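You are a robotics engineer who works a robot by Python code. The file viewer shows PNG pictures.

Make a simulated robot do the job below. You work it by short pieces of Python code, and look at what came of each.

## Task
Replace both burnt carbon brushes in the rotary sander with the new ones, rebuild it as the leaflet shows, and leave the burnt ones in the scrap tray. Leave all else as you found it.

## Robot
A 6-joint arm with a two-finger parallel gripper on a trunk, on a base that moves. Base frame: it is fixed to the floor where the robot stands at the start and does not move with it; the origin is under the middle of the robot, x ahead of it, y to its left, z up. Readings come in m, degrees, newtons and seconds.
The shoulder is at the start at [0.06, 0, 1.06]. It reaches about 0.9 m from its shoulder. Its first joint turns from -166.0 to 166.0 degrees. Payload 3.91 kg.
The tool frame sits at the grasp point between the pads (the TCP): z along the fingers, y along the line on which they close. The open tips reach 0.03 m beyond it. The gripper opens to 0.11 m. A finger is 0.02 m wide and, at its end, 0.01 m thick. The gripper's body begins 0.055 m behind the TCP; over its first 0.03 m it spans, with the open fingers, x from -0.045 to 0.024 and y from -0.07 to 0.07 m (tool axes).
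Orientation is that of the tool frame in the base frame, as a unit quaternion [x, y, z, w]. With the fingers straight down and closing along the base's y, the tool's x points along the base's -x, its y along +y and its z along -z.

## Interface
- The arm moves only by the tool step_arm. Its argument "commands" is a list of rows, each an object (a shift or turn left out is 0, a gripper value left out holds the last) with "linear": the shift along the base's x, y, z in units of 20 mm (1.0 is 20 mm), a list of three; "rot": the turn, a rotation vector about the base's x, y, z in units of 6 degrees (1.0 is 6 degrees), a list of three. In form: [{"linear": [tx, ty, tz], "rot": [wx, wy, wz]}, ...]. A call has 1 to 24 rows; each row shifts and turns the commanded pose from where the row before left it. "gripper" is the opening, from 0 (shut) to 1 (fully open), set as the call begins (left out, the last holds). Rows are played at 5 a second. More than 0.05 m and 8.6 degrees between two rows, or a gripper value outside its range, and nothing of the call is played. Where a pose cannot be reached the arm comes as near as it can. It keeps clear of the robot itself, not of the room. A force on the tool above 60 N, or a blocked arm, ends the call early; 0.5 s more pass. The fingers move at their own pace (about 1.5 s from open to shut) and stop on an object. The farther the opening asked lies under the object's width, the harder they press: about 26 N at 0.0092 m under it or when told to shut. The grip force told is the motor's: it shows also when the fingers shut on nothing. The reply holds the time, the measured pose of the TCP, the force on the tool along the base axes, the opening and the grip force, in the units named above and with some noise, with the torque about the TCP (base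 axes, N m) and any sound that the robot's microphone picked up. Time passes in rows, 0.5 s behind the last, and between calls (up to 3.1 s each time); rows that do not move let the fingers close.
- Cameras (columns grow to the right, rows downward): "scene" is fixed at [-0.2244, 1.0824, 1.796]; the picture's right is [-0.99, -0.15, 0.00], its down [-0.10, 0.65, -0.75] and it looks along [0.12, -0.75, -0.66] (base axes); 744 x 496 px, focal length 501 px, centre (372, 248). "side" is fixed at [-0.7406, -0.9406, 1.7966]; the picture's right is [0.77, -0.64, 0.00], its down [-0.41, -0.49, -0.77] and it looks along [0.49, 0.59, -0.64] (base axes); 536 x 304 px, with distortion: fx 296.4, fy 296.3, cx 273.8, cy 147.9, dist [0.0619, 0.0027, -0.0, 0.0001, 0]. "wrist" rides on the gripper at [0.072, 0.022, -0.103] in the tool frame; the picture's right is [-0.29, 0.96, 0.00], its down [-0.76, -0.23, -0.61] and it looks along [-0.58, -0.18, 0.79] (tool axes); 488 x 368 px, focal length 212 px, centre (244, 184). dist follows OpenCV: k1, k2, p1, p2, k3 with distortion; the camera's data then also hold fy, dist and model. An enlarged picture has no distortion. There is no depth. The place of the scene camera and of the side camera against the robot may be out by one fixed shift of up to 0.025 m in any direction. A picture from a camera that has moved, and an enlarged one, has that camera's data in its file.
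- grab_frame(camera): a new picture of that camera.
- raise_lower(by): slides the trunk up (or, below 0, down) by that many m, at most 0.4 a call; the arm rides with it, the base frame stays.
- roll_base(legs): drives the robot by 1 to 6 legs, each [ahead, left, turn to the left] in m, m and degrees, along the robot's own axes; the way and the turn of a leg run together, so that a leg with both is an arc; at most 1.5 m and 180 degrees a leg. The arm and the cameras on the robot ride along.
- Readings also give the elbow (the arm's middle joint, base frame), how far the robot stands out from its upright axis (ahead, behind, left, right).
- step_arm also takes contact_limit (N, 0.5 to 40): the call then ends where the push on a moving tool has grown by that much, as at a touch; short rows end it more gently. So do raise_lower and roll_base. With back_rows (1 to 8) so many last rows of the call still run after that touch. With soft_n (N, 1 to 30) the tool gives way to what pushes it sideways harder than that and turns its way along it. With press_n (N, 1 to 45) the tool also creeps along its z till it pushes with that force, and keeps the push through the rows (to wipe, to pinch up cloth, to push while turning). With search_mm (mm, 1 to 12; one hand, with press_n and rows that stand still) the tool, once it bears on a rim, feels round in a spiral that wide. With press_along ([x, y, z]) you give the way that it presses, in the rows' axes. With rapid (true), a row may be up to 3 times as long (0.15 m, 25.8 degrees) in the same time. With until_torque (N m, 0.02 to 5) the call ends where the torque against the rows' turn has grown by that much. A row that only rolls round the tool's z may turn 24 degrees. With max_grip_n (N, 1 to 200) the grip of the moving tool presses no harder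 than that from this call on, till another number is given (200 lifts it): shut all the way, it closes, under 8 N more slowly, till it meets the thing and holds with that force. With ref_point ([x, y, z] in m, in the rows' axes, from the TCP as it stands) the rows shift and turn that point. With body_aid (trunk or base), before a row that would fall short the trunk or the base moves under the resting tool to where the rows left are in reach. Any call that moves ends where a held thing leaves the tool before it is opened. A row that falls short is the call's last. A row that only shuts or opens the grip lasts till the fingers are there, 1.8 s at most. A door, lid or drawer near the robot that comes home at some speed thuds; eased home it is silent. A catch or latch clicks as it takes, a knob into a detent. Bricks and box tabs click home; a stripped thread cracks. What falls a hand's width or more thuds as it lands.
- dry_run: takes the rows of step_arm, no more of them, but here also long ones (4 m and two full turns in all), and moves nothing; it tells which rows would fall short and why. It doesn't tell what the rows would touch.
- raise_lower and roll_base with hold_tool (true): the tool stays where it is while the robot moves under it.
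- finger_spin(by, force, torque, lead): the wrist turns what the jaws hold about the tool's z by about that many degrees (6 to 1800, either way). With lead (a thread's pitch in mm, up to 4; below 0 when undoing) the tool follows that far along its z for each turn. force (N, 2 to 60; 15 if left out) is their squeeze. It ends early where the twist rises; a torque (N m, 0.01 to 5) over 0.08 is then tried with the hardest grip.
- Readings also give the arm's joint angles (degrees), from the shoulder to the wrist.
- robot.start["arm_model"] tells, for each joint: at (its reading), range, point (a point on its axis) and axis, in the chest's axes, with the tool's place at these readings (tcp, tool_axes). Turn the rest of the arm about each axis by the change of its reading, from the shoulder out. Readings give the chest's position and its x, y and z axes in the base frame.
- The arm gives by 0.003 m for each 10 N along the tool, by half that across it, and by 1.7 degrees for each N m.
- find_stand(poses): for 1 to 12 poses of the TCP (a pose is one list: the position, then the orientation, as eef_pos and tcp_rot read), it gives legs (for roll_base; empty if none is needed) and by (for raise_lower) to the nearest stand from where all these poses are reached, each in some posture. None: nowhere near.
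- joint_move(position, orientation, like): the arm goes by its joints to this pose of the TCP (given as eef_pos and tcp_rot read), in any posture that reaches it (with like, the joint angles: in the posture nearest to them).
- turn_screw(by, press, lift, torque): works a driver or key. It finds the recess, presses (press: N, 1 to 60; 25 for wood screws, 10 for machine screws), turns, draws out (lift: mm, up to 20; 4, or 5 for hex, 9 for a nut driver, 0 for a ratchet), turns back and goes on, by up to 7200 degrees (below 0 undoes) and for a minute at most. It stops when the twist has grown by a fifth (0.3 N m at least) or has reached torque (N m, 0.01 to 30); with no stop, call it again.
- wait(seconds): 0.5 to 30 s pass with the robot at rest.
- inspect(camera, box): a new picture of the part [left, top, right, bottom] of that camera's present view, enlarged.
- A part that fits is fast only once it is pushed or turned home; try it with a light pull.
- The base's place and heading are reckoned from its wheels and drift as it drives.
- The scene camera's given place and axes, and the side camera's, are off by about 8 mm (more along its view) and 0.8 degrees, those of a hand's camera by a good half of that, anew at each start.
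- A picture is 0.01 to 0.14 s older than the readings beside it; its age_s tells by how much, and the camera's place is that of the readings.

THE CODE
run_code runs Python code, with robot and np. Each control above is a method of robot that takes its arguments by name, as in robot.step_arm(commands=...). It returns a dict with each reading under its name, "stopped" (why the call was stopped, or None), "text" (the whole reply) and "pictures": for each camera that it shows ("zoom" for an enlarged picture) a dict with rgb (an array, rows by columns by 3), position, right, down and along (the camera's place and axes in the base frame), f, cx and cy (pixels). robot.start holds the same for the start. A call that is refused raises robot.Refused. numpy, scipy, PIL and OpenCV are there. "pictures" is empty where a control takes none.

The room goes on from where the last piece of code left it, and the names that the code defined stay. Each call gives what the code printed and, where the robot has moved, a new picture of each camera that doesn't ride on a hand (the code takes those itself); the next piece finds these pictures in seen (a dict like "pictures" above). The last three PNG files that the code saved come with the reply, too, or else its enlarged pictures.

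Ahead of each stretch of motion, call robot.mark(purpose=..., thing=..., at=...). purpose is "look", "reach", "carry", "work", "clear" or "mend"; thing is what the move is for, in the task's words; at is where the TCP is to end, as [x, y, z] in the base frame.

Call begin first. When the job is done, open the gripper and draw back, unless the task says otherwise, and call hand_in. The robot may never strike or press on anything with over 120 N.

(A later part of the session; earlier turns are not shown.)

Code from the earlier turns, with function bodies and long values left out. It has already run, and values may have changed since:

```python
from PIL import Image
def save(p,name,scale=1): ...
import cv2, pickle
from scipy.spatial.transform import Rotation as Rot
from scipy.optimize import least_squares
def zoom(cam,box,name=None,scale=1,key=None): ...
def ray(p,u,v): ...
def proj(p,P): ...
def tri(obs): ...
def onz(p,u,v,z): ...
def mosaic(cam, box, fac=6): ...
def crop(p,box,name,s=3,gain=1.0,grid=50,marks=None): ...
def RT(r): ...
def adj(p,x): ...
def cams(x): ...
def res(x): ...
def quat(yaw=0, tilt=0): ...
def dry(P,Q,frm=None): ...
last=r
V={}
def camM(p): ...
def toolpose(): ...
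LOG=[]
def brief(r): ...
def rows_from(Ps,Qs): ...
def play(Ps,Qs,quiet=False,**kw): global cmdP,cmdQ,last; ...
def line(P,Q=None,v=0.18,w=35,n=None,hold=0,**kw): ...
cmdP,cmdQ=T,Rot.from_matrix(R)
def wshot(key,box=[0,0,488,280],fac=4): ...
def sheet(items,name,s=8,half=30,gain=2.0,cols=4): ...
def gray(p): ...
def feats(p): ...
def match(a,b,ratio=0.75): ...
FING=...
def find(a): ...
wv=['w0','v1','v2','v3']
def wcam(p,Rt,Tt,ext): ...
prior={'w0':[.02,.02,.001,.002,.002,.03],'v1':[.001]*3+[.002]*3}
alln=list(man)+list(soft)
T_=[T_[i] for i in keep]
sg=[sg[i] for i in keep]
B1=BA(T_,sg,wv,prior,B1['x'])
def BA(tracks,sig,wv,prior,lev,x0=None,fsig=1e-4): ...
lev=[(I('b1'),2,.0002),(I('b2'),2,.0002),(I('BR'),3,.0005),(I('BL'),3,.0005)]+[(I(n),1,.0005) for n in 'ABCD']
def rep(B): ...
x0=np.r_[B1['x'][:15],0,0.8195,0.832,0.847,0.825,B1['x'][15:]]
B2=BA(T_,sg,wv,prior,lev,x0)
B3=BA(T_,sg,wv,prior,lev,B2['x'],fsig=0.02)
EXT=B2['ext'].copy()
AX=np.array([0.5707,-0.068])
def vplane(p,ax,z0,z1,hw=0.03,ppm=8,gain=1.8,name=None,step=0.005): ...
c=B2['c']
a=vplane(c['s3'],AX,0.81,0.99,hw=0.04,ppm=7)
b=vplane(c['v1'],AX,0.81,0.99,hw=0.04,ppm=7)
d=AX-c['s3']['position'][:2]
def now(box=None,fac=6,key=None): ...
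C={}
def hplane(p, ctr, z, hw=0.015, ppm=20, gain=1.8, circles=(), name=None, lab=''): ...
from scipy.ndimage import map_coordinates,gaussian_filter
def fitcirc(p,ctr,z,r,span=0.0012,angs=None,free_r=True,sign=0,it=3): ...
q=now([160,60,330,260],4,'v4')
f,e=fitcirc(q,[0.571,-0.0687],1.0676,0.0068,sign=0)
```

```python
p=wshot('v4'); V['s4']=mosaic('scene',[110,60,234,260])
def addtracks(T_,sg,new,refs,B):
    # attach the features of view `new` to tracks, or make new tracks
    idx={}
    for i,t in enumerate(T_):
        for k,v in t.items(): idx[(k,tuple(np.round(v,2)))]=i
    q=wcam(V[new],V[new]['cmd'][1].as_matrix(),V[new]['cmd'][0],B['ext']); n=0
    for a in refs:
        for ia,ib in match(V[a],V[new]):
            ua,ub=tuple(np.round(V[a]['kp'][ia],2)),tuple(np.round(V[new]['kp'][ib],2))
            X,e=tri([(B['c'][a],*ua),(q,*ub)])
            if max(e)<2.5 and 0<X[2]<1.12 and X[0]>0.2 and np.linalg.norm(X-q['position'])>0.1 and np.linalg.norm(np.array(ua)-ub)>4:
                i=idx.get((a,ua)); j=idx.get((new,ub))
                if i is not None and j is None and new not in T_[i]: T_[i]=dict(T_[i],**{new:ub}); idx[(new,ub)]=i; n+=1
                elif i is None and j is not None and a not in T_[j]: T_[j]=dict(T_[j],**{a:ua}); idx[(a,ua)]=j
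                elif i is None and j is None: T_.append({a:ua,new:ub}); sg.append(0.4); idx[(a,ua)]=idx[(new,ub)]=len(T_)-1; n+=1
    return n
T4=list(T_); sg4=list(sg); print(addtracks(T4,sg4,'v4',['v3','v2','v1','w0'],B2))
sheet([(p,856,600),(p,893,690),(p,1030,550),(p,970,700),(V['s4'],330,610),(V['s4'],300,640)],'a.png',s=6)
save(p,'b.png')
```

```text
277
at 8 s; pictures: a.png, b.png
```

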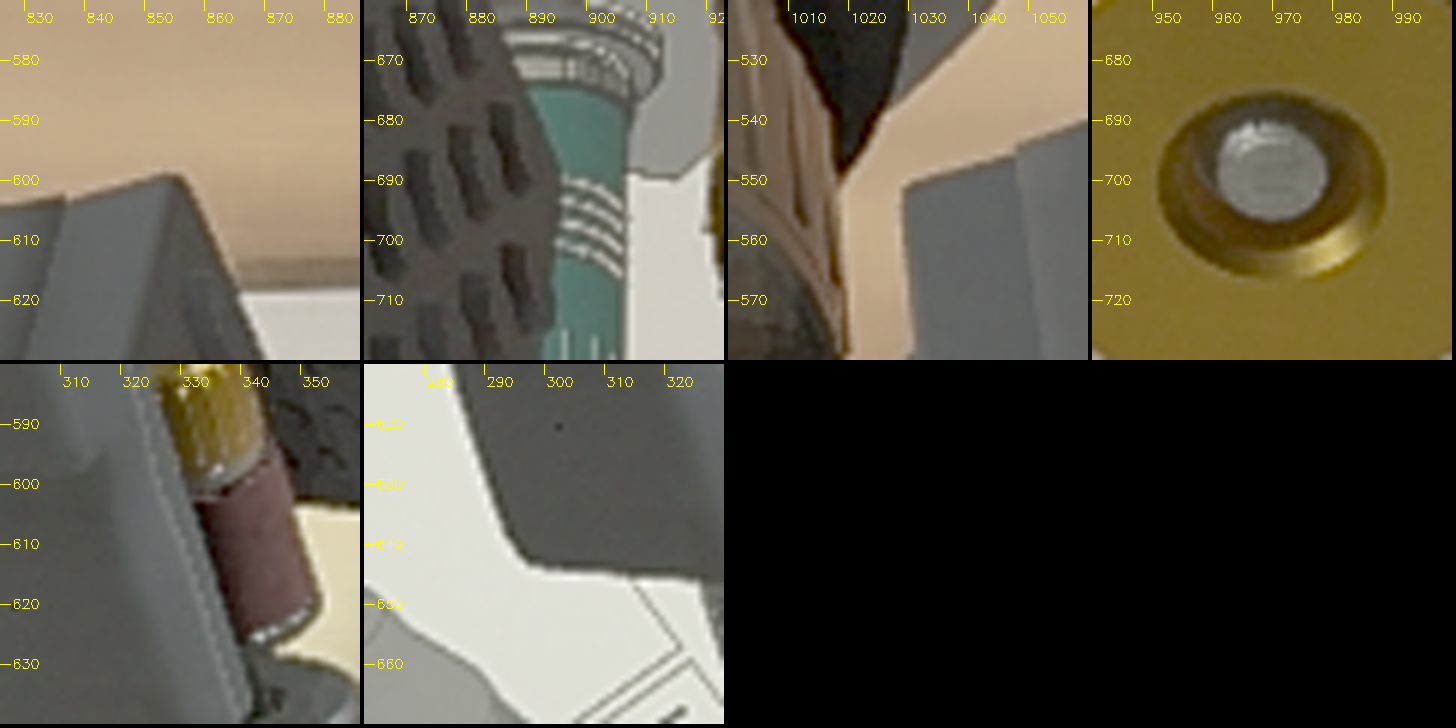

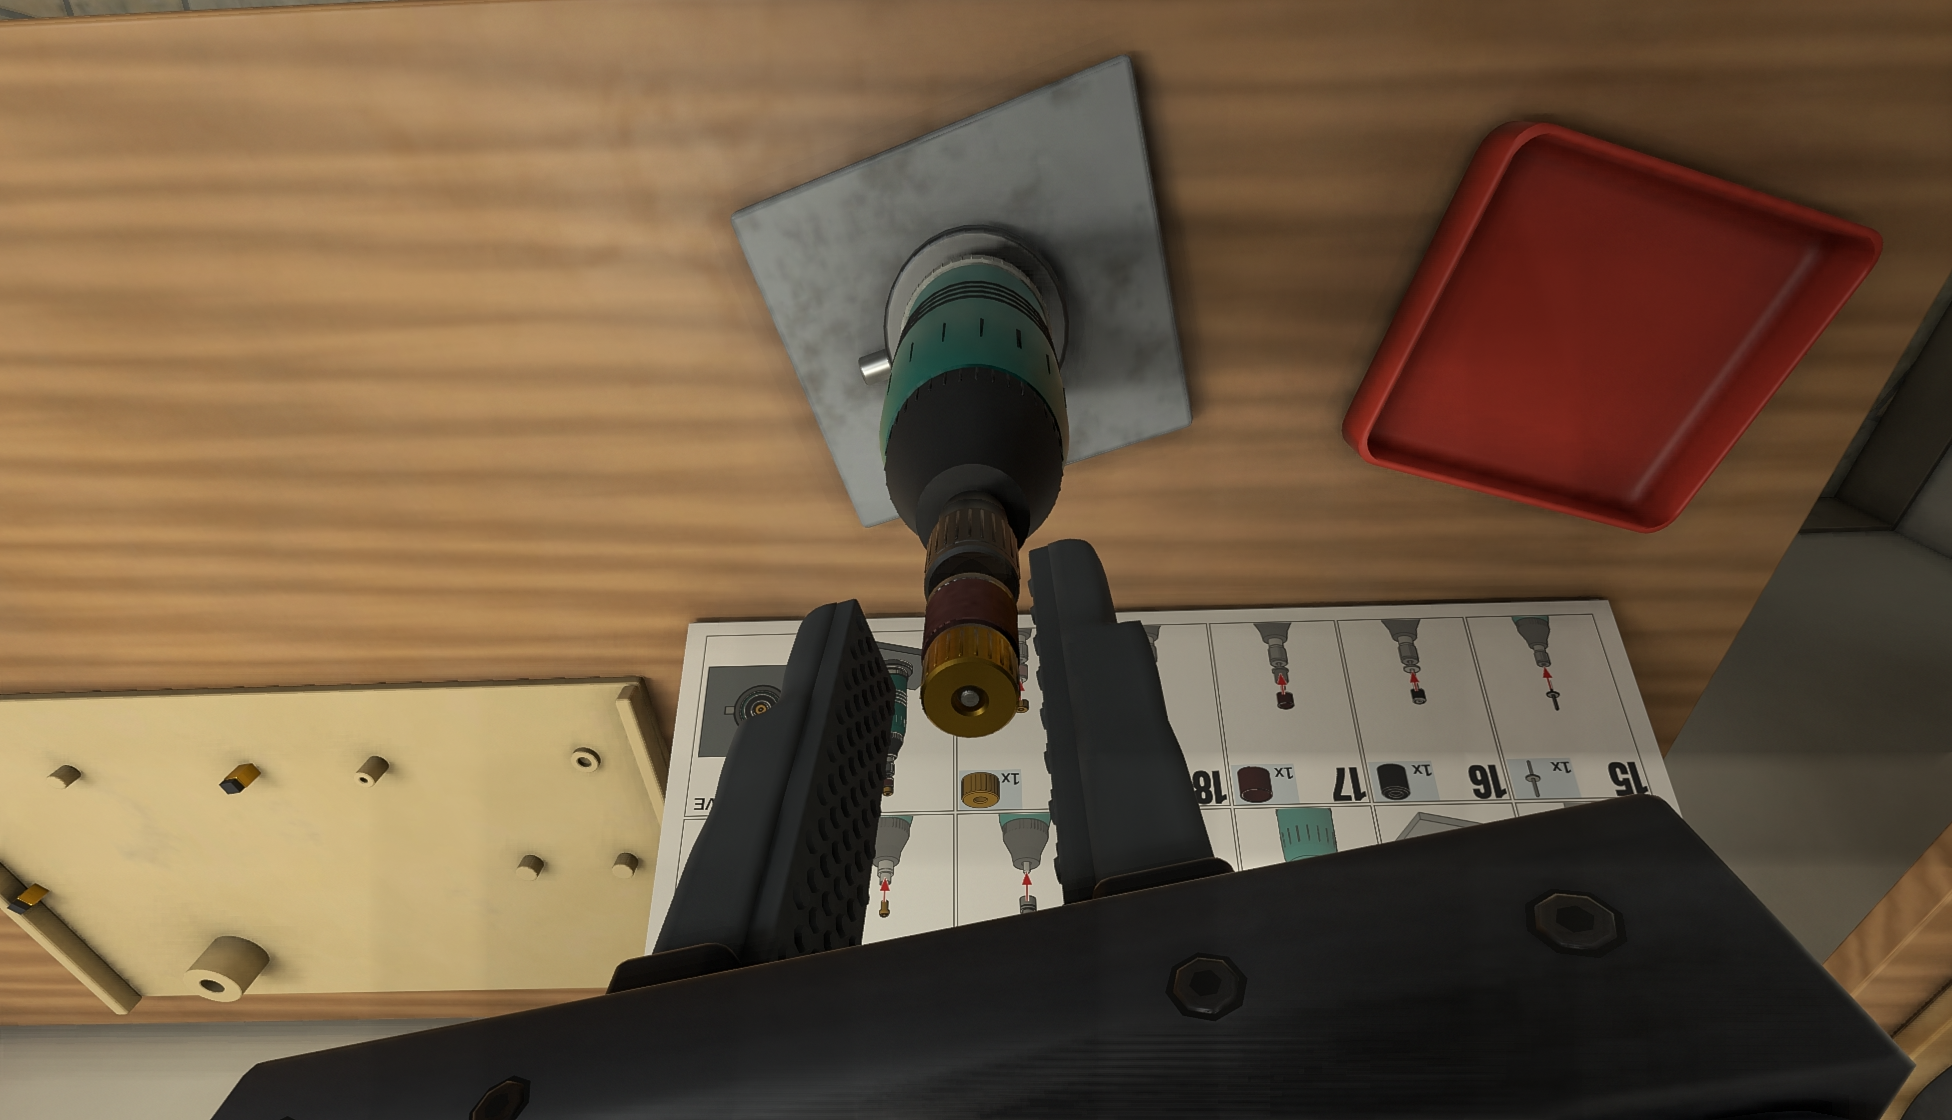

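```python
T4[0]=dict(T4[0],v4=(969.8,700.6))
FING+= [('v4',.0275,1,-1,(855.7,598.3)),('v4',.0275,-1,-1,(896.5,690)),('v4',.0275,1,1,(1028.7,551))]
wv4=wv+['v4']
pr={'w0':[.02,.02,.001,.002,.002,.03]}
for k in wv4[1:]: pr[k]=[.0015]*3+[.0015]*3
x0=np.r_[B2['x'],0.0012,-0.002,0,0,0,0]
B4=BA(T4,sg4,wv4,pr,lev,x0)
keep=[i for i in range(len(T4)) if i<len(T_) or B4['err'][i]<1.0]
T4=[T4[i] for i in keep]; sg4=[sg4[i] for i in keep]
B4=BA(T4,sg4,wv4,pr,lev,B4['x']); rep(B4)
for L_,k in zip(LOG,['v2','v3','v4']): print(k,'cmd',L_['cmd'],'BA',B4['tp'][k][1],'eef',L_['eef'],'cam',L_['T'],L_['j'])
```

```text
452.901803595706 2342 0.1716829086099769
ext [-2.4979  2.7693  6.244   8.5215 -2.3507 -3.2518] [0.4281 0.2577 0.4333 1.4883 3.0964 1.124 ]
sc [-0.0006  0.0011  0.0063 -0.0055 -0.0052  0.006 ]
fg [-0.1455  1.1803 -0.0222] [0.0457 0.0723 0.2994] f -9.68912913410226e-07 9.997545850364192e-05 lev [0.8157 0.8295 0.8423 0.8224]
[[ 0.5495 -4.6292  0.6047  0.6229  0.1123 -5.8859]
 [ 0.577  -0.5519  0.6695  0.9237 -0.3531  0.7138]
 [-0.3194 -0.2547 -0.7982  1.5141 -0.9913  0.2133]
 [-0.7901  2.1045 -0.3763 -0.8801  0.5553 -0.7121]
 [ 0.9843 -0.9148 -0.6997 -0.9087  0.5136 -0.3843]]
[-1.9 -0.8  1.1  0.5 -0.2  1.1 -0.6 -2.8 -0.2 -0.6 -0.6 -0.1  0.7  0.5  0.6 -0.3  0.7  0.5  0.1  0.4 -0.8 -0.1  0.3  0.4  0.6  0.4  0.6 -0.2 -0.2
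  1.6 -0.1  0.4]
nut [ 0.5705 -0.0668  1.0668] 0.42
ring [ 0.7105 -0.3221  0.8292] 0.39
mh [ 0.6827 -0.4291  0.8394] 0.38
big [ 0.7878 -0.6228  0.8519] 0.14
b1 [ 0.6663 -0.4965  0.8422] 0.4
b2 [ 0.7059 -0.6913  0.8424] 1.22
P3 [ 0.6406 -0.5893  0.8359] 0.35
A [ 0.5125 -0.1376  0.8293] 2.14
B [ 0.5095 -0.0002  0.8295] 1.54
C [0.627  0.0029 0.8295] 2.92
D [ 0.6308 -0.1349  0.8293] 1.36
BR [ 0.6551 -0.233   0.8225] 0.75
BL [0.7639 0.1746 0.8224] 1.15
v2 cmd [ 0.53 -0.17  1.19] BA [ 0.5297 -0.1703  1.1892] eef [ 0.5294 -0.17    1.1899] cam [ 0.5298 -0.1712  1.1887] [-21.8, 20.0, 0.0, 67.8, 0.2, 92.1, 20.8]
v3 cmd [ 0.5685 -0.0606  1.125 ] BA [ 0.5677 -0.0585  1.1246] eef [ 0.5695 -0.0595  1.1254] cam [ 0.5672 -0.06    1.126 ] [-31.9, 34.6, 0.0, 58.0, 0.1, 87.4, 30.9]
v4 cmd [ 0.571  -0.0687  1.072 ] BA [ 0.572  -0.0696  1.0713] eef [ 0.5723 -0.0708  1.0718] cam [ 0.5718 -0.07    1.0728] [-30.6, 36.2, 0.0, 64.7, 0.1, 79.1, 29.6]
at 8 s; pictures: none, as the robot has not moved
```

```python
import time
EXT=B4['ext'].copy(); SC=B4['sc'].copy()
MAP=[]  # (descriptor, 3D point)
def buildmap(T,B):
    D=[];X=[]
    for i,t in enumerate(T):
        if i<len(alln) or B['err'][i]>0.8: continue
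        ks=list(t); rays=[ray(B['c'][k],*t[k])[1] for k in ks]
        ang=max(np.degrees(np.arccos(min(1,a@b))) for a in rays for b in rays)
        if ang<3: continue
        if np.linalg.norm(B['X'][i][:2]-[0.5705,-0.0668])<0.028: continue
        for k in ks:
            j=np.argmin(np.linalg.norm(V[k]['kp']-t[k],axis=1)); D.append(V[k]['des'][j]); X.append(B['X'][i])
    return np.array(D),np.array(X)
MD,MX=buildmap(T4,B4); print(MD.shape)
def locate(p,P=None,Q=None,rad=25,verbose=True):
    P=cmdP if P is None else P; Q=cmdQ if Q is None else Q
    kp,des=feats(p); R_=Q.as_matrix(); q=wcam(p,R_,P,EXT)
    ok=((MX-q['position'])@q['along'])>0.05; uv=proj(q,MX[ok]); X=MX[ok]; D=MD[ok]
    dd=np.linalg.norm(uv[:,None]-kp[None],axis=2); ds=np.sqrt(np.maximum(0,(D**2).sum(1)[:,None]+(des**2).sum(1)[None]-2*D@des.T)); ds[dd>rad]=1e4
    j=ds.argmin(1); good=ds[np.arange(len(j)),j]<230; X=X[good]; u=kp[j[good]]
    _,iu=np.unique(np.round(np.c_[X*1e4,u*10]),axis=0,return_index=True); X=X[iu];u=u[iu]
    def f(x):
        c=wcam(p,Rot.from_rotvec(x[3:]).as_matrix()@R_,P+x[:3],EXT); return np.r_[((proj(c,X)-u)/0.4).ravel(),x[:3]/0.003,x[3:]/0.003]
    s=least_squares(f,np.zeros(6),loss='soft_l1',x_scale=1e-3); s=least_squares(f,s.x,loss='cauchy',x_scale=1e-3)
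    e=np.linalg.norm(s.fun[:-6].reshape(-1,2),axis=1)*0.4; sd=np.sqrt(np.diag(np.linalg.inv(s.jac.T@s.jac)))
    Rt=Rot.from_rotvec(s.x[3:]).as_matrix()@R_; c=wcam(p,Rt,P+s.x[:3],EXT); c['Rt']=Rt; c['Tt']=P+s.x[:3]
    if verbose: print('located',np.round(c['Tt']*1000,2),'dev mm',np.round(s.x[:3]*1000,2),'deg',np.round(np.degrees(s.x[3:]),2),'inl',(e<1).sum(),'/',len(e),'sd',np.round(sd[:3]*1000,2))
    return c
t0=time.time(); c=locate(V['v4']); print(time.time()-t0)
print(last['robot x, y, heading'],last['chest position'])
line(cmdP+np.array([-0.0015,0.0028,0.0]),n=2)
print(last['robot x, y, heading'],last['chest position'],last['joint angles'])
t0=time.time(); p=wshot('v5'); print(time.time()-t0); c=locate(p)
f,e=fitcirc(c,[0.5705,-0.0668],1.0668,0.0068); print(f,e)
hplane(c,c['Tt'],1.0668,circles=[f],name='b.png');
```

```text
(935, 128)
located [ 571.99  -69.63 1071.3 ] dev mm [ 0.99 -0.93 -0.7 ] deg [-0.05  0.03 -0.02] inl 178 / 185 sd [0.07 0.04 0.04]
0.15222740173339844
[0.0632, -0.3259, -1.0] [0.0652, -0.3239, 1.0589]
t=9.4 eef=[0.5712, -0.068, 1.0733] cam=[ 0.5688 -0.0683  1.072 ] cmd=[ 0.5695 -0.0659  1.072 ] rotErr=[-0.12  0.1   0.01] F=[0.4, 0.3, -0.2] M=[0.06, -0.01, 0.03] w=0.0279 g=0.1 stop=None joints allow a turn about the tool's z of: [140.0, -200.0]
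[0.0632, -0.3259, -1.0] [0.0652, -0.3239, 1.0589] [-31.0, 36.1, 0.0, 64.8, 0.1, 79.2, 30.0]
10.44428563117981
located [ 569.62  -66.61 1071.47] dev mm [ 0.12 -0.71 -0.53] deg [-0.09  0.02  0.01] inl 121 / 153 sd [0.11 0.07 0.07]
[ 0.57   -0.0667  0.0072] 0.03675209100695332
at 9 s; pictures: scene, side, b.png
```

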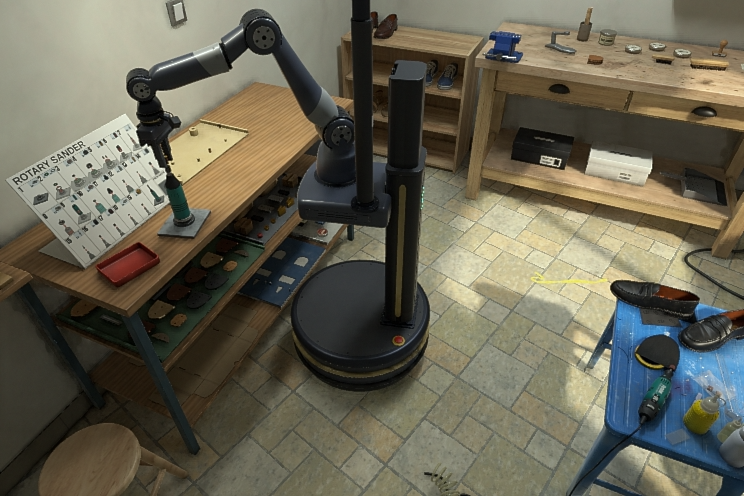

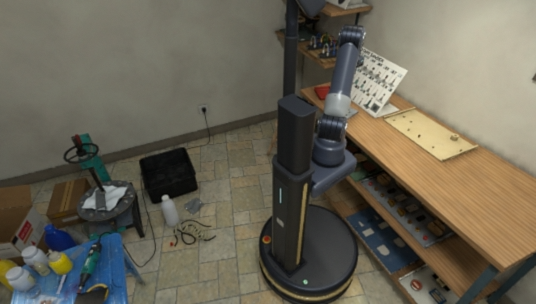

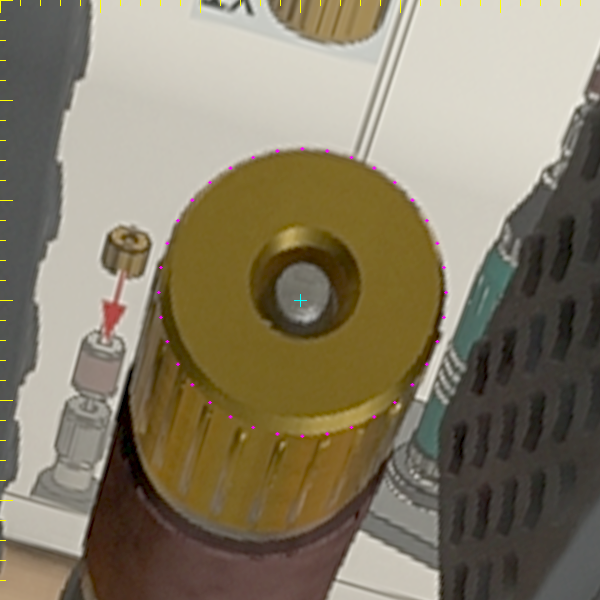

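```python
def still(n=1,**kw): return play([cmdP]*n,[cmdQ]*n,**kw)
still(3,gripper=0.0)
p=wshot('v6',box=[122,0,488,276]); c=locate(p)
f,e=fitcirc(c,[0.5705,-0.0668],1.0668,0.0068); print(f,e)
q=now(); save(q,'a.png',2)
z=zoom('scene',[145,140,200,185],'b.png')
```

```text
t=10.5 eef=[0.5712, -0.0681, 1.0736] cam=[ 0.5688 -0.0684  1.0724] cmd=[ 0.5695 -0.0659  1.072 ] rotErr=[-0.18  0.15  0.02] F=[0.0, -0.2, 0.5] M=[-0.02, 0.01, -0.01] w=0.0144 g=26.0 stop=None mean force: [0.04, 0.11, 0.2] | joints allow a turn about the tool's z of: [140.0, -200.0]
located [ 569.67  -66.79 1071.77] dev mm [ 0.17 -0.89 -0.23] deg [-0.14  0.06  0.  ] inl 123 / 147 sd [0.15 0.09 0.1 ]
[ 0.5704 -0.0668  0.0067] 0.03319945270939756
at 11 s; pictures: scene, side, a.png, b.png
```

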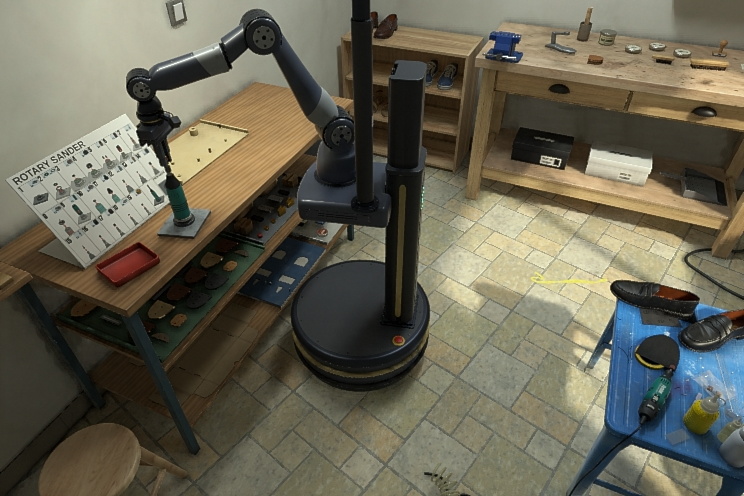

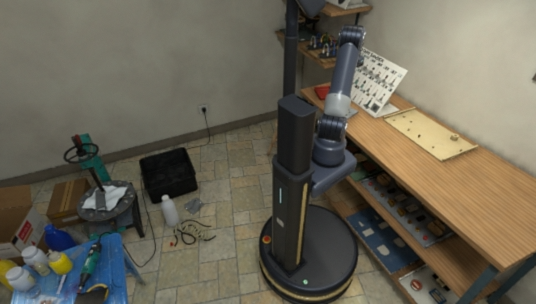

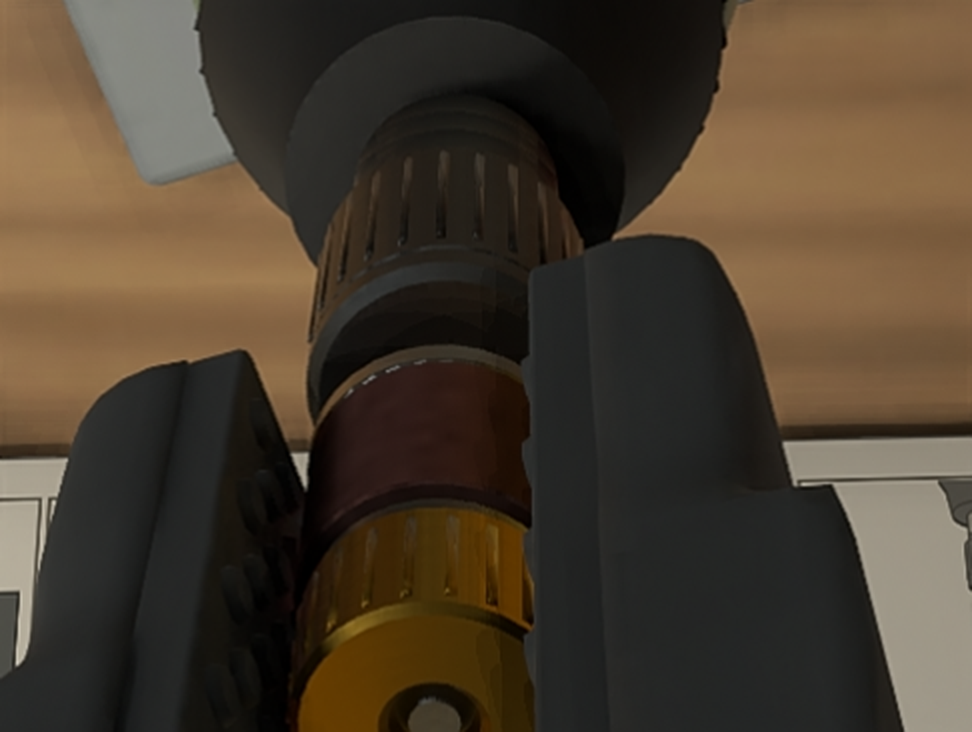

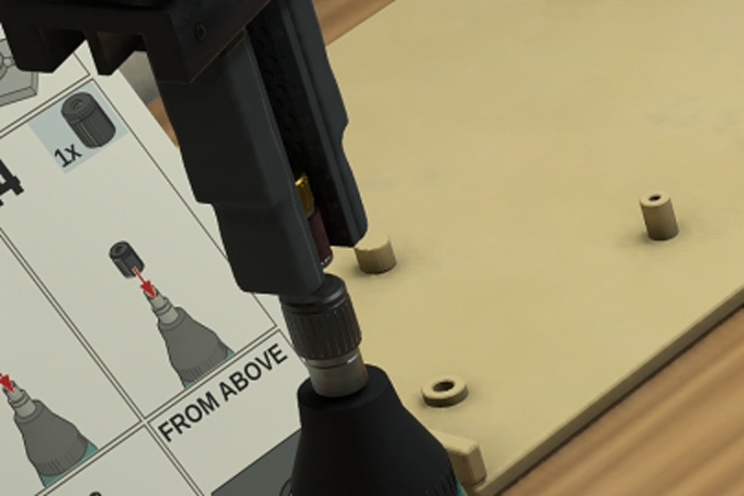

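```python
REC={}
REC['bit']=dict(cmd=cmdP.copy(),T=c['Tt'].copy(),R=c['Rt'].copy(),img=q)
robot.mark(purpose='work',thing='sanding drum on its mandrel (pull out of the collet)',at=[0.5695,-0.0659,1.11])
line(cmdP+[0,0,0.005],n=2,contact_limit=8)
q=now(); save(q,'a.png',2)
z=zoom('scene',[145,140,200,185],'b.png')
```

```text
t=11.4 eef=[0.5696, -0.0666, 1.0778] cam=[ 0.5704 -0.0682  1.078 ] cmd=[ 0.5695 -0.0659  1.077 ] rotErr=[-0.24  0.15 -0.  ] F=[0.7, -0.3, -1.4] M=[0.0, 0.0, -0.02] w=0.0144 g=26.0 stop=None joints allow a turn about the tool's z of: [140.0, -200.0]
at 11 s; pictures: scene, side, a.png, b.png
```

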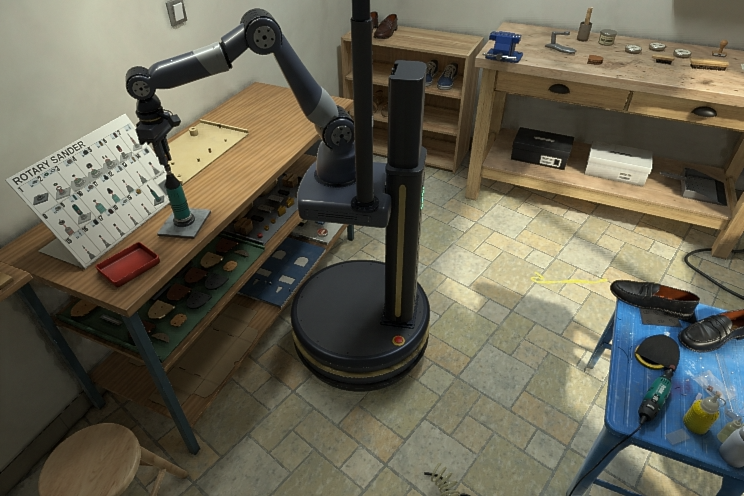

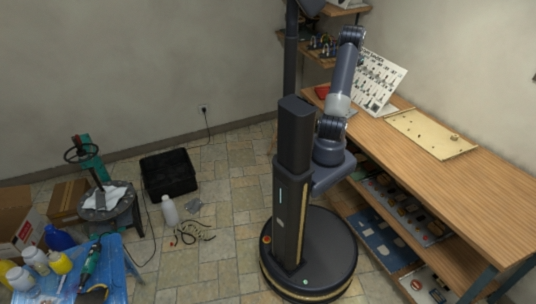

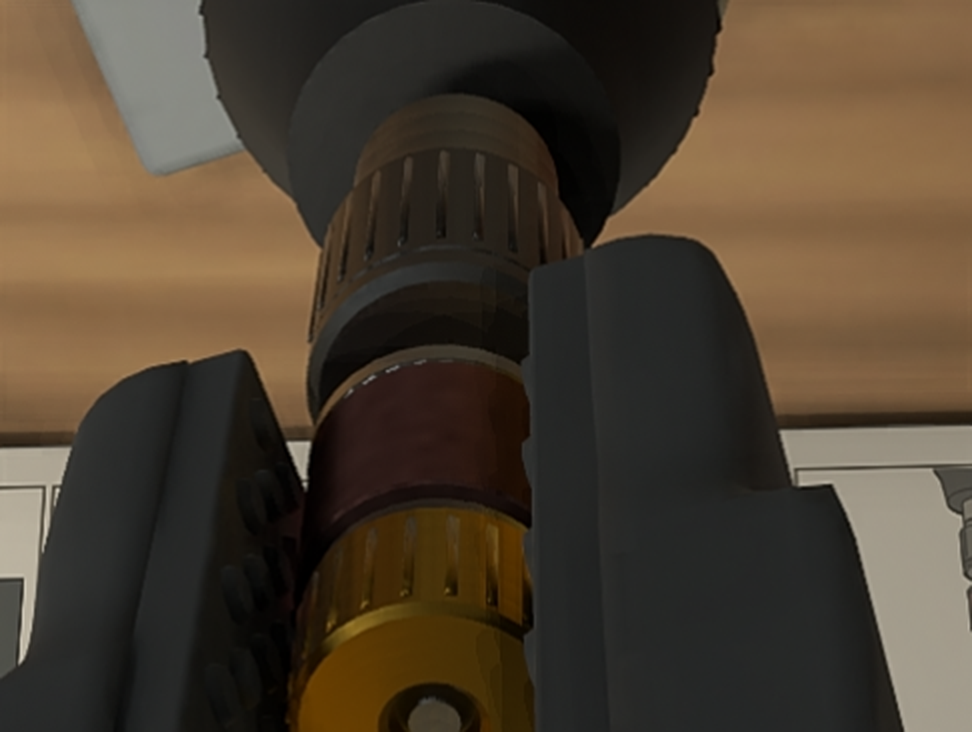

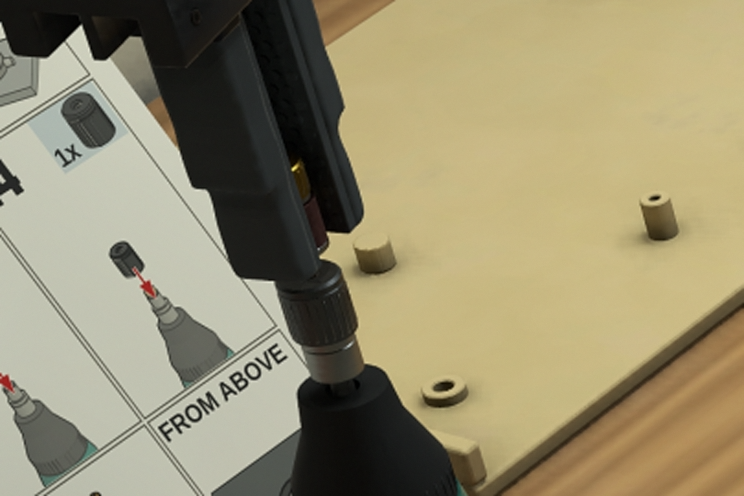

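```python
r=robot.wait(seconds=1.0); print(r['text'])
def scene(box=[110,120,234,260]):
    return adj(mosaic('scene',box),SC)
AX=np.array([0.5705,-0.0668])
s=scene()
a=vplane(adj(V['s3'],SC),AX,0.95,1.08,ppm=10,gain=2.2); b=vplane(s,AX,0.95,1.08,ppm=10,gain=2.2)
Image.fromarray(np.hstack([a,b])).save('a.png')
```

```text
time: 12.4
eef_pos: [0.5697, -0.0666, 1.0778]
tcp_rot: [-0.001, 1.0, -0.001, -0.002]
ft_force: [-0.9, 0.9, -3.3]
mean force: [-0.01, -0.34, -2.49]
ft_torque: [0.0, 0.01, -0.05]
width: 0.0144
grasp_force: 25.9
joint angles: [-31.0, 35.9, 0.0, 64.3, 0.1, 80.0, 30.1]
elbow: [0.2872, -0.2314, 1.3697]
trunk travel left (down, up): [-0.5, 0.09]
robot x, y, heading: [0.0632, -0.3259, -1.0]
stands out: [0.555, 0.296, 0.323, 0.296]
chest position: [0.0653, -0.3227, 1.0588]
chest axes: [[0.9999, -0.017, -0.0008], [0.017, 0.9999, -0.0011], [0.0009, 0.0011, 1.0]]
at 12 s; pictures: scene, side, a.png
```

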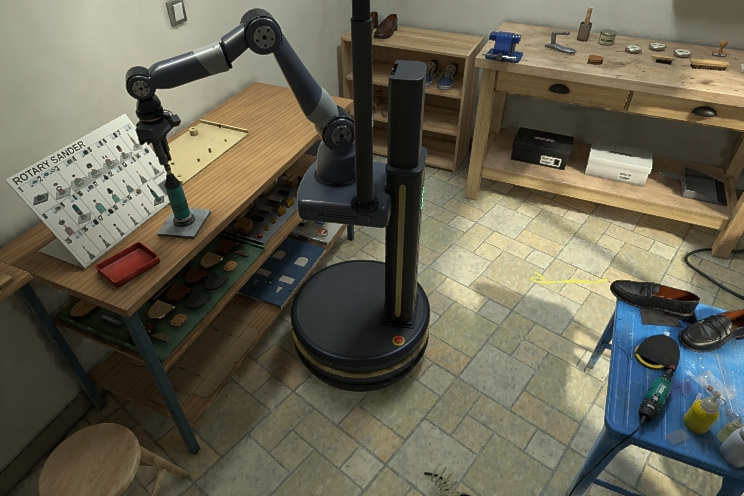

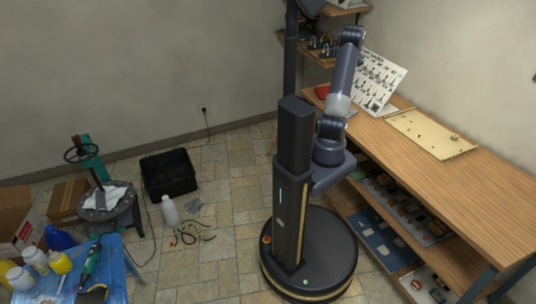

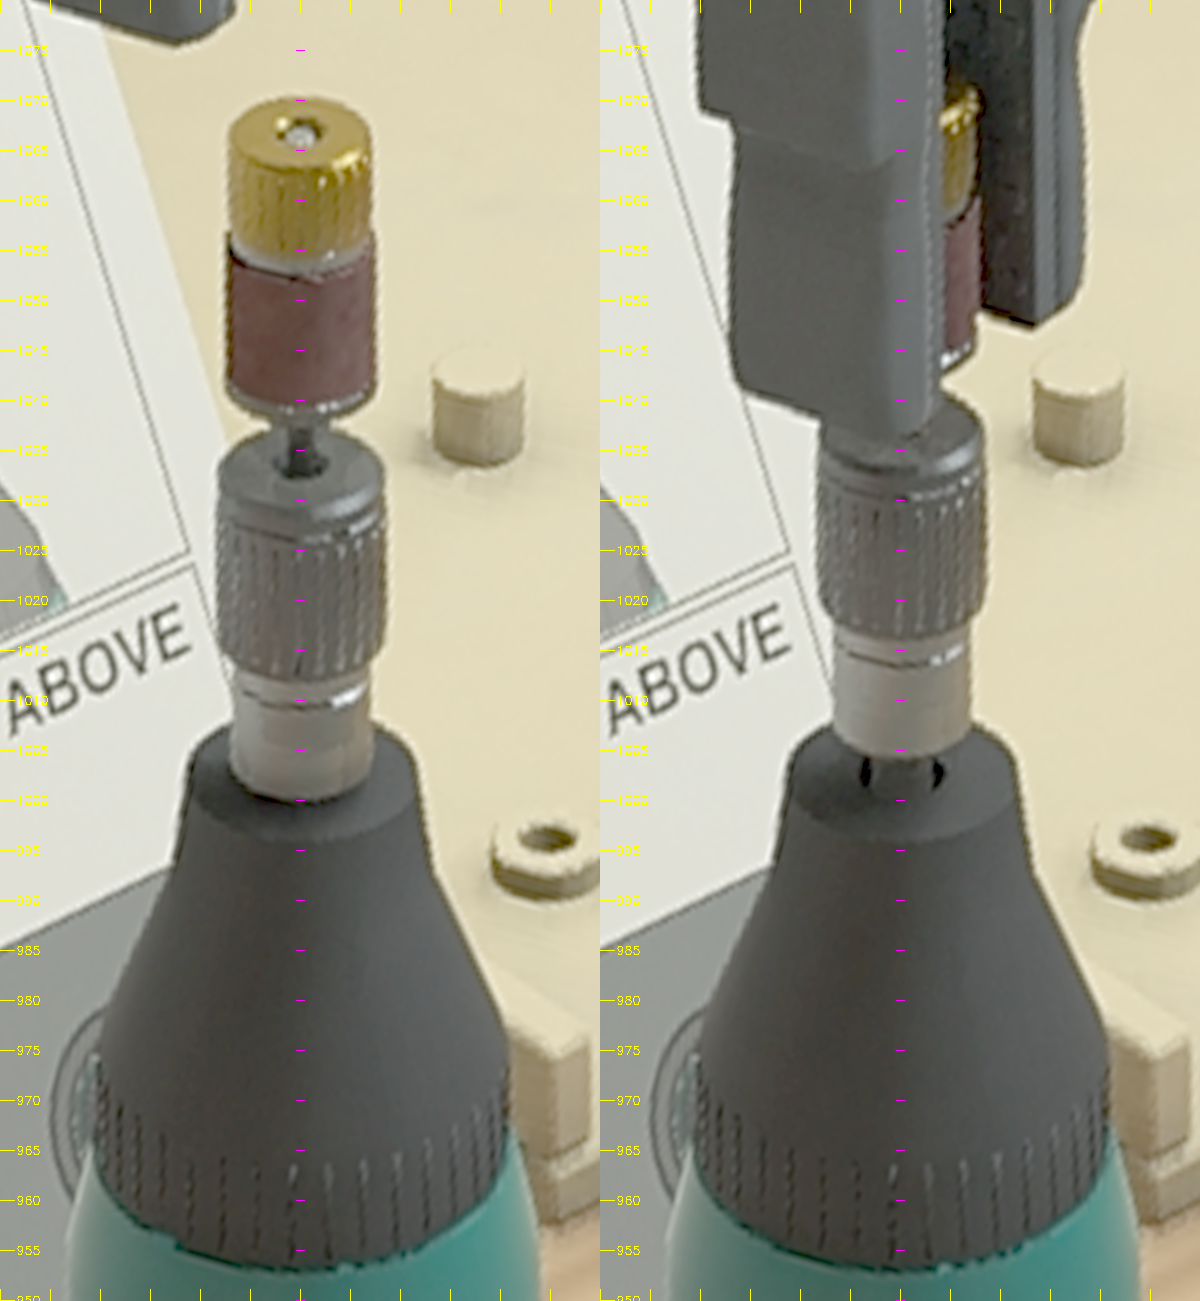

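```python
line(cmdP+[0,0,0.005],n=2,hold=4,contact_limit=5)
s=scene()
b2=vplane(s,AX,0.95,1.08,ppm=10,gain=2.2)
Image.fromarray(np.hstack([b,b2])).save('a.png')
q=now(); save(q,'b.png',2)
```

```text
t=13.8 eef=[0.5705, -0.0654, 1.0837] cam=[ 0.5705 -0.0674  1.0821] cmd=[ 0.5695 -0.0659  1.082 ] rotErr=[-0.06  0.22  0.06] F=[0.0, 0.6, -0.1] M=[-0.05, -0.02, -0.01] w=0.0142 g=25.6 stop=None mean force: [-0.27, 0.1, 0.03] | joints allow a turn about the tool's z of: [140.0, -200.0] | heard: pop
at 14 s; pictures: scene, side, a.png, b.png
```

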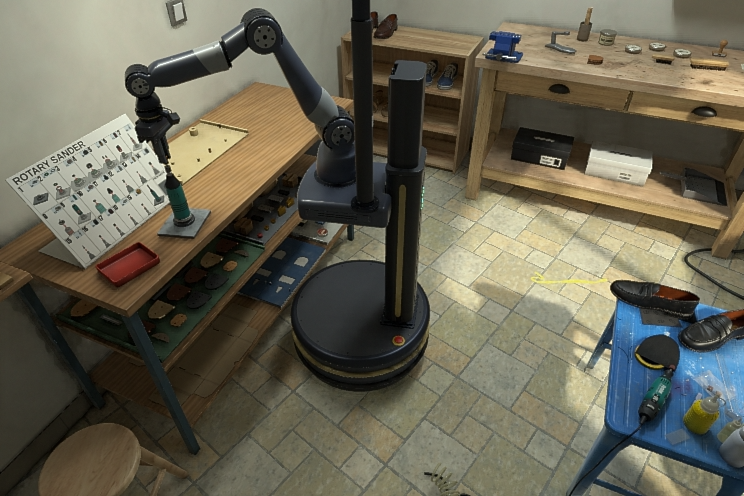

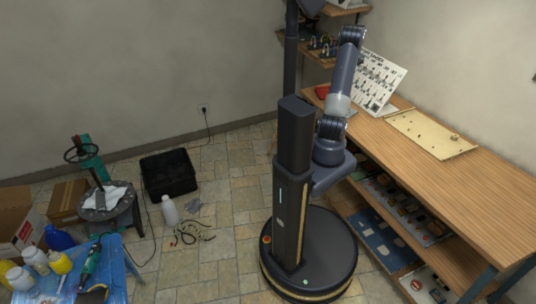

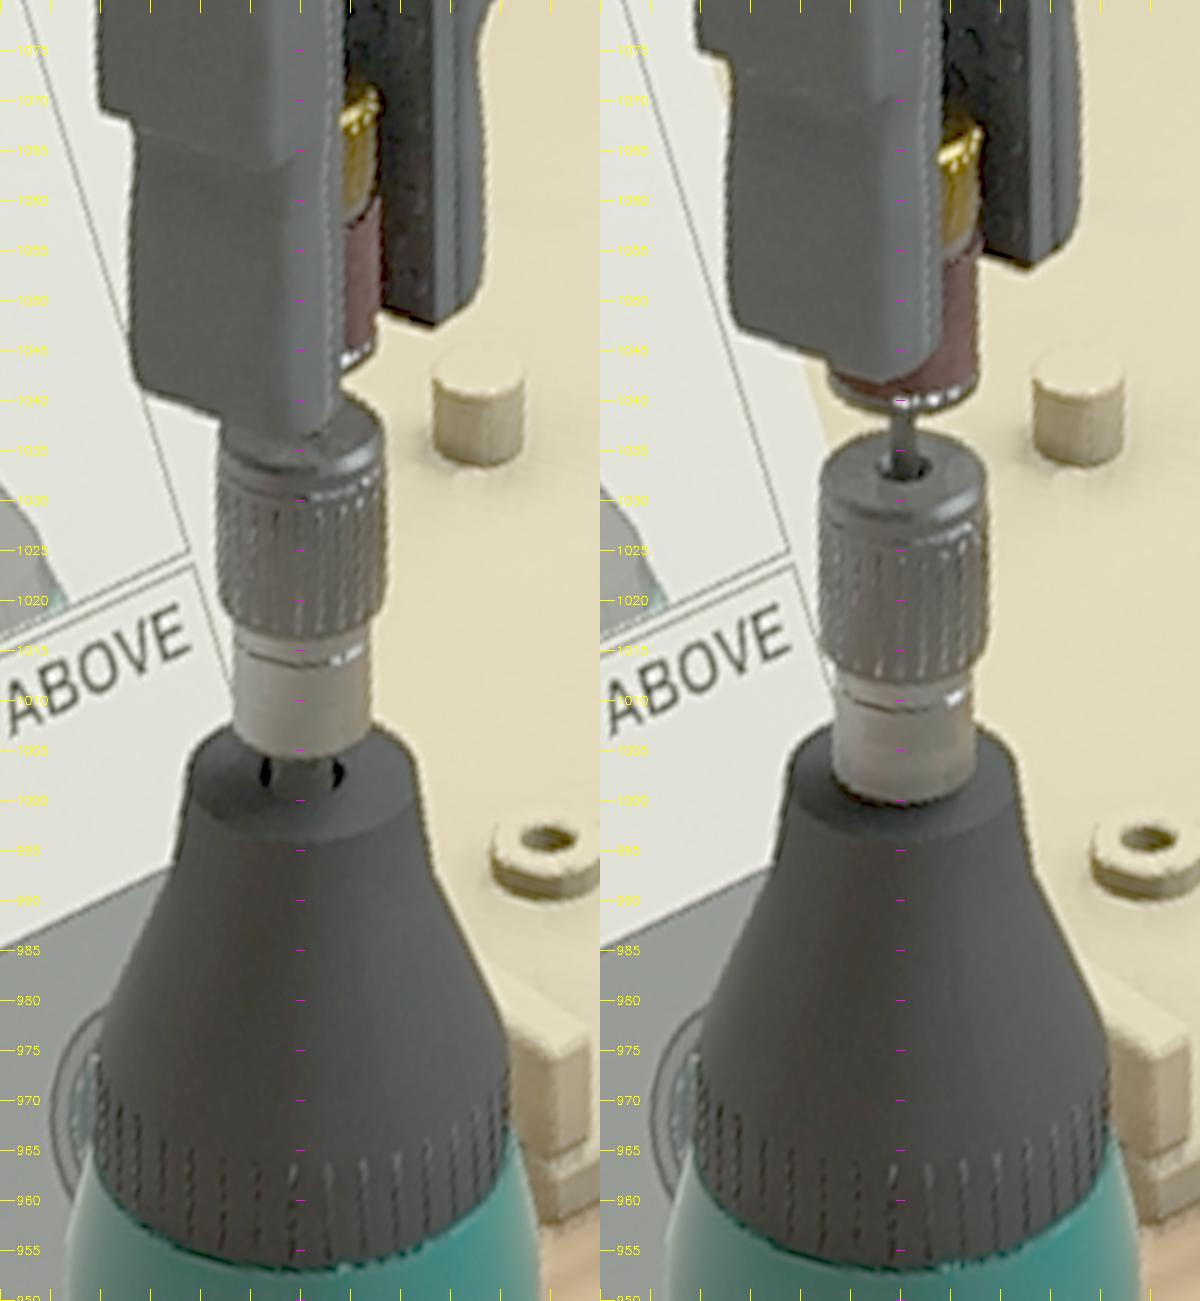

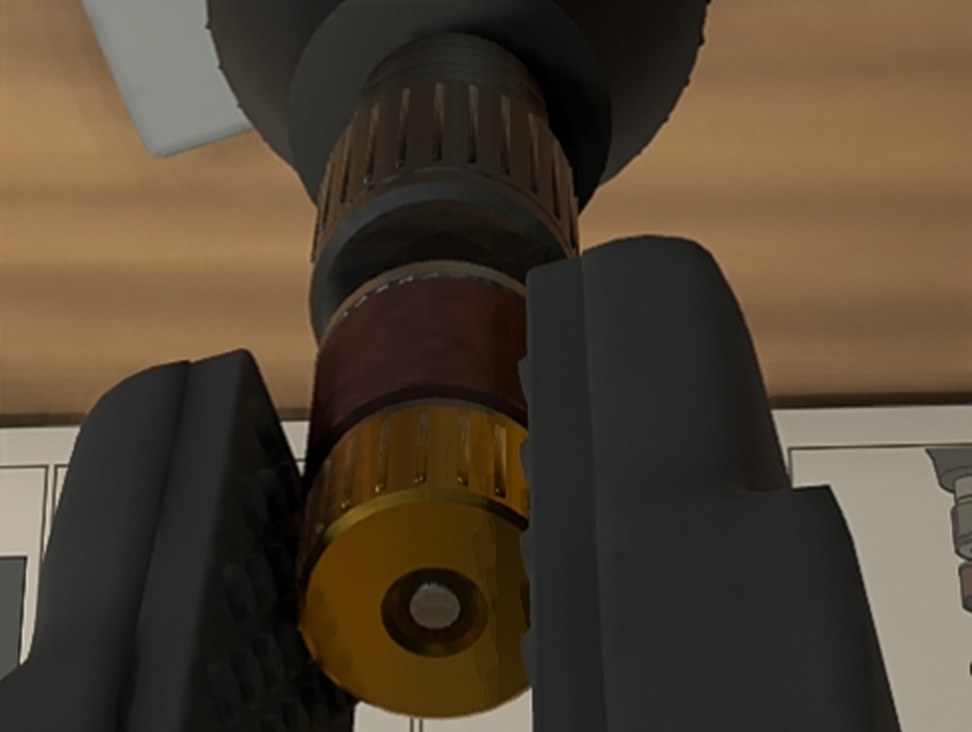

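```python
line(cmdP+[0,0,0.004],n=2,hold=4,contact_limit=4)
s=scene()
b3=vplane(s,AX,0.95,1.08,ppm=10,gain=2.2)
Image.fromarray(np.hstack([b2,b3])).save('a.png')
q=now(); save(q,'b.png',2)
```

```text
t=15.2 eef=[0.5698, -0.0658, 1.0874] cam=[ 0.5698 -0.0663  1.0873] cmd=[ 0.5695 -0.0659  1.086 ] rotErr=[-0.19  0.04  0.02] F=[-0.2, -0.1, -0.8] M=[-0.01, -0.02, -0.03] w=0.0142 g=25.5 stop=None mean force: [-0.07, 0.26, -0.23] | joints allow a turn about the tool's z of: [140.0, -200.0]
at 15 s; pictures: scene, side, a.png, b.png
```

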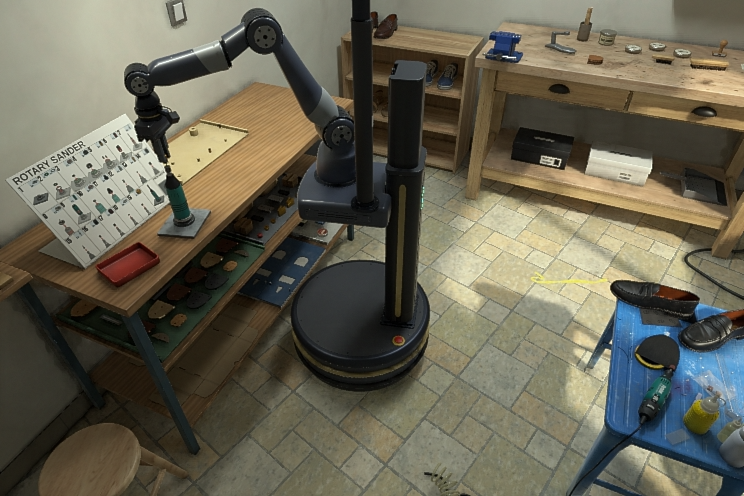

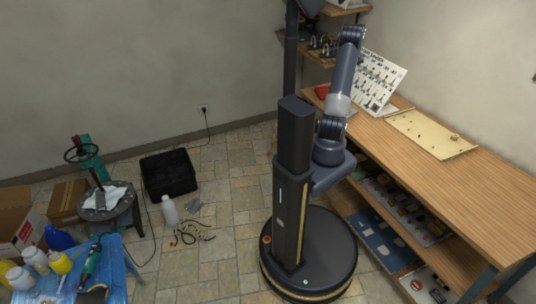

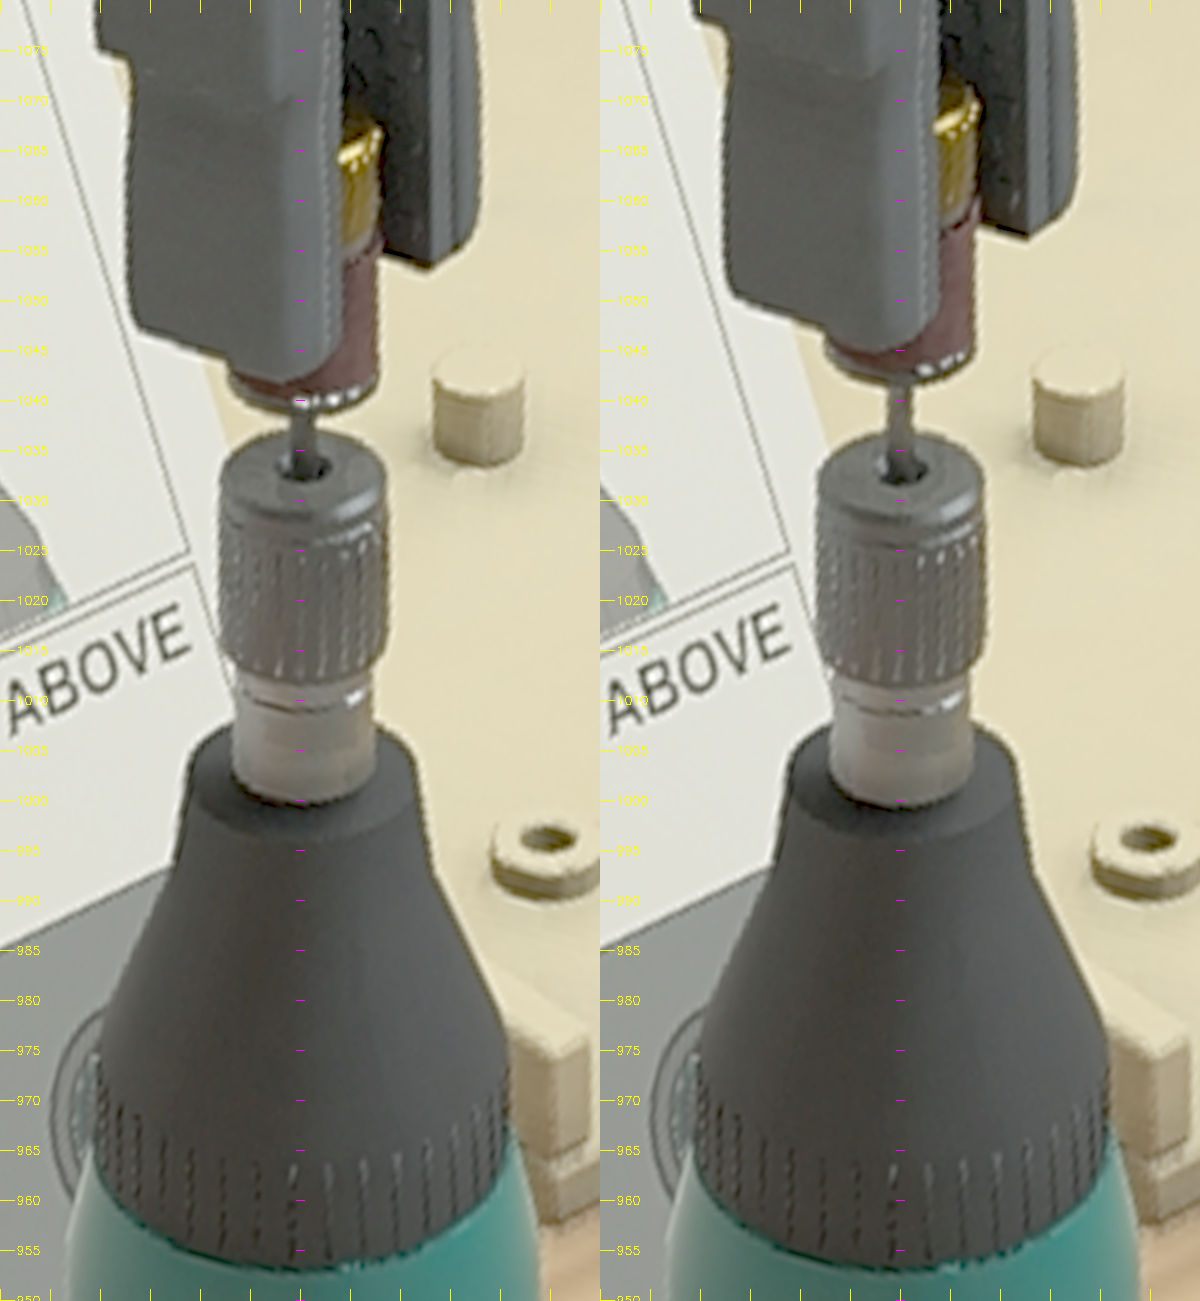

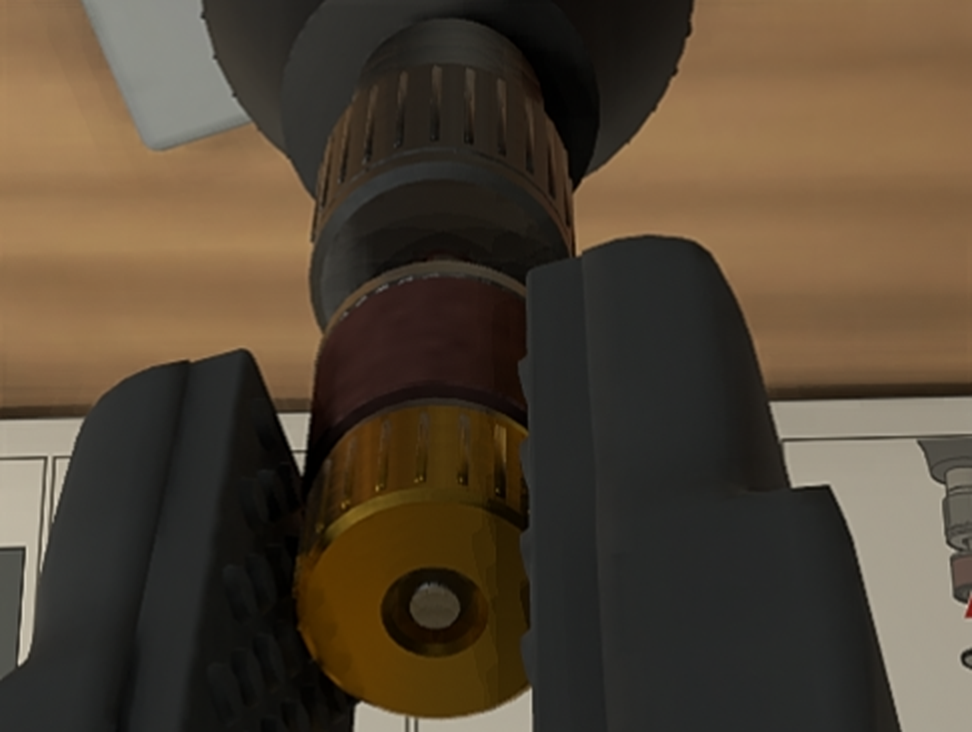

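```python
line(cmdP+[0,0,0.028],v=0.05,hold=1)
p=wshot('v7',box=[122,0,488,276]); c=locate(p)
s=scene([110,100,234,260])
b4=vplane(s,AX,0.99,1.11,ppm=10,gain=2.2); Image.fromarray(b4).save('a.png')
q=now([203,95,284,180]); crop(q,[0,0,488,510],'b.png',2.5,2.0)
REC['bit_up']=dict(cmd=cmdP.copy(),T=c['Tt'].copy(),R=c['Rt'].copy(),img=q,s=s)
```

```text
t=16.8 eef=[0.5706, -0.0668, 1.1143] cam=[ 0.5705 -0.0666  1.1138] cmd=[ 0.5695 -0.0659  1.114 ] rotErr=[-0.14  0.06  0.12] F=[-0.5, -0.3, -0.2] M=[-0.02, -0.01, -0.02] w=0.0142 g=25.8 stop=None joints allow a turn about the tool's z of: [140.0, -200.0]
located [ 570.35  -65.98 1113.03] dev mm [ 0.85 -0.08 -0.97] deg [-0.13  0.09 -0.  ] inl 141 / 166 sd [0.2  0.11 0.12]
at 17 s; pictures: scene, side, a.png, b.png
```

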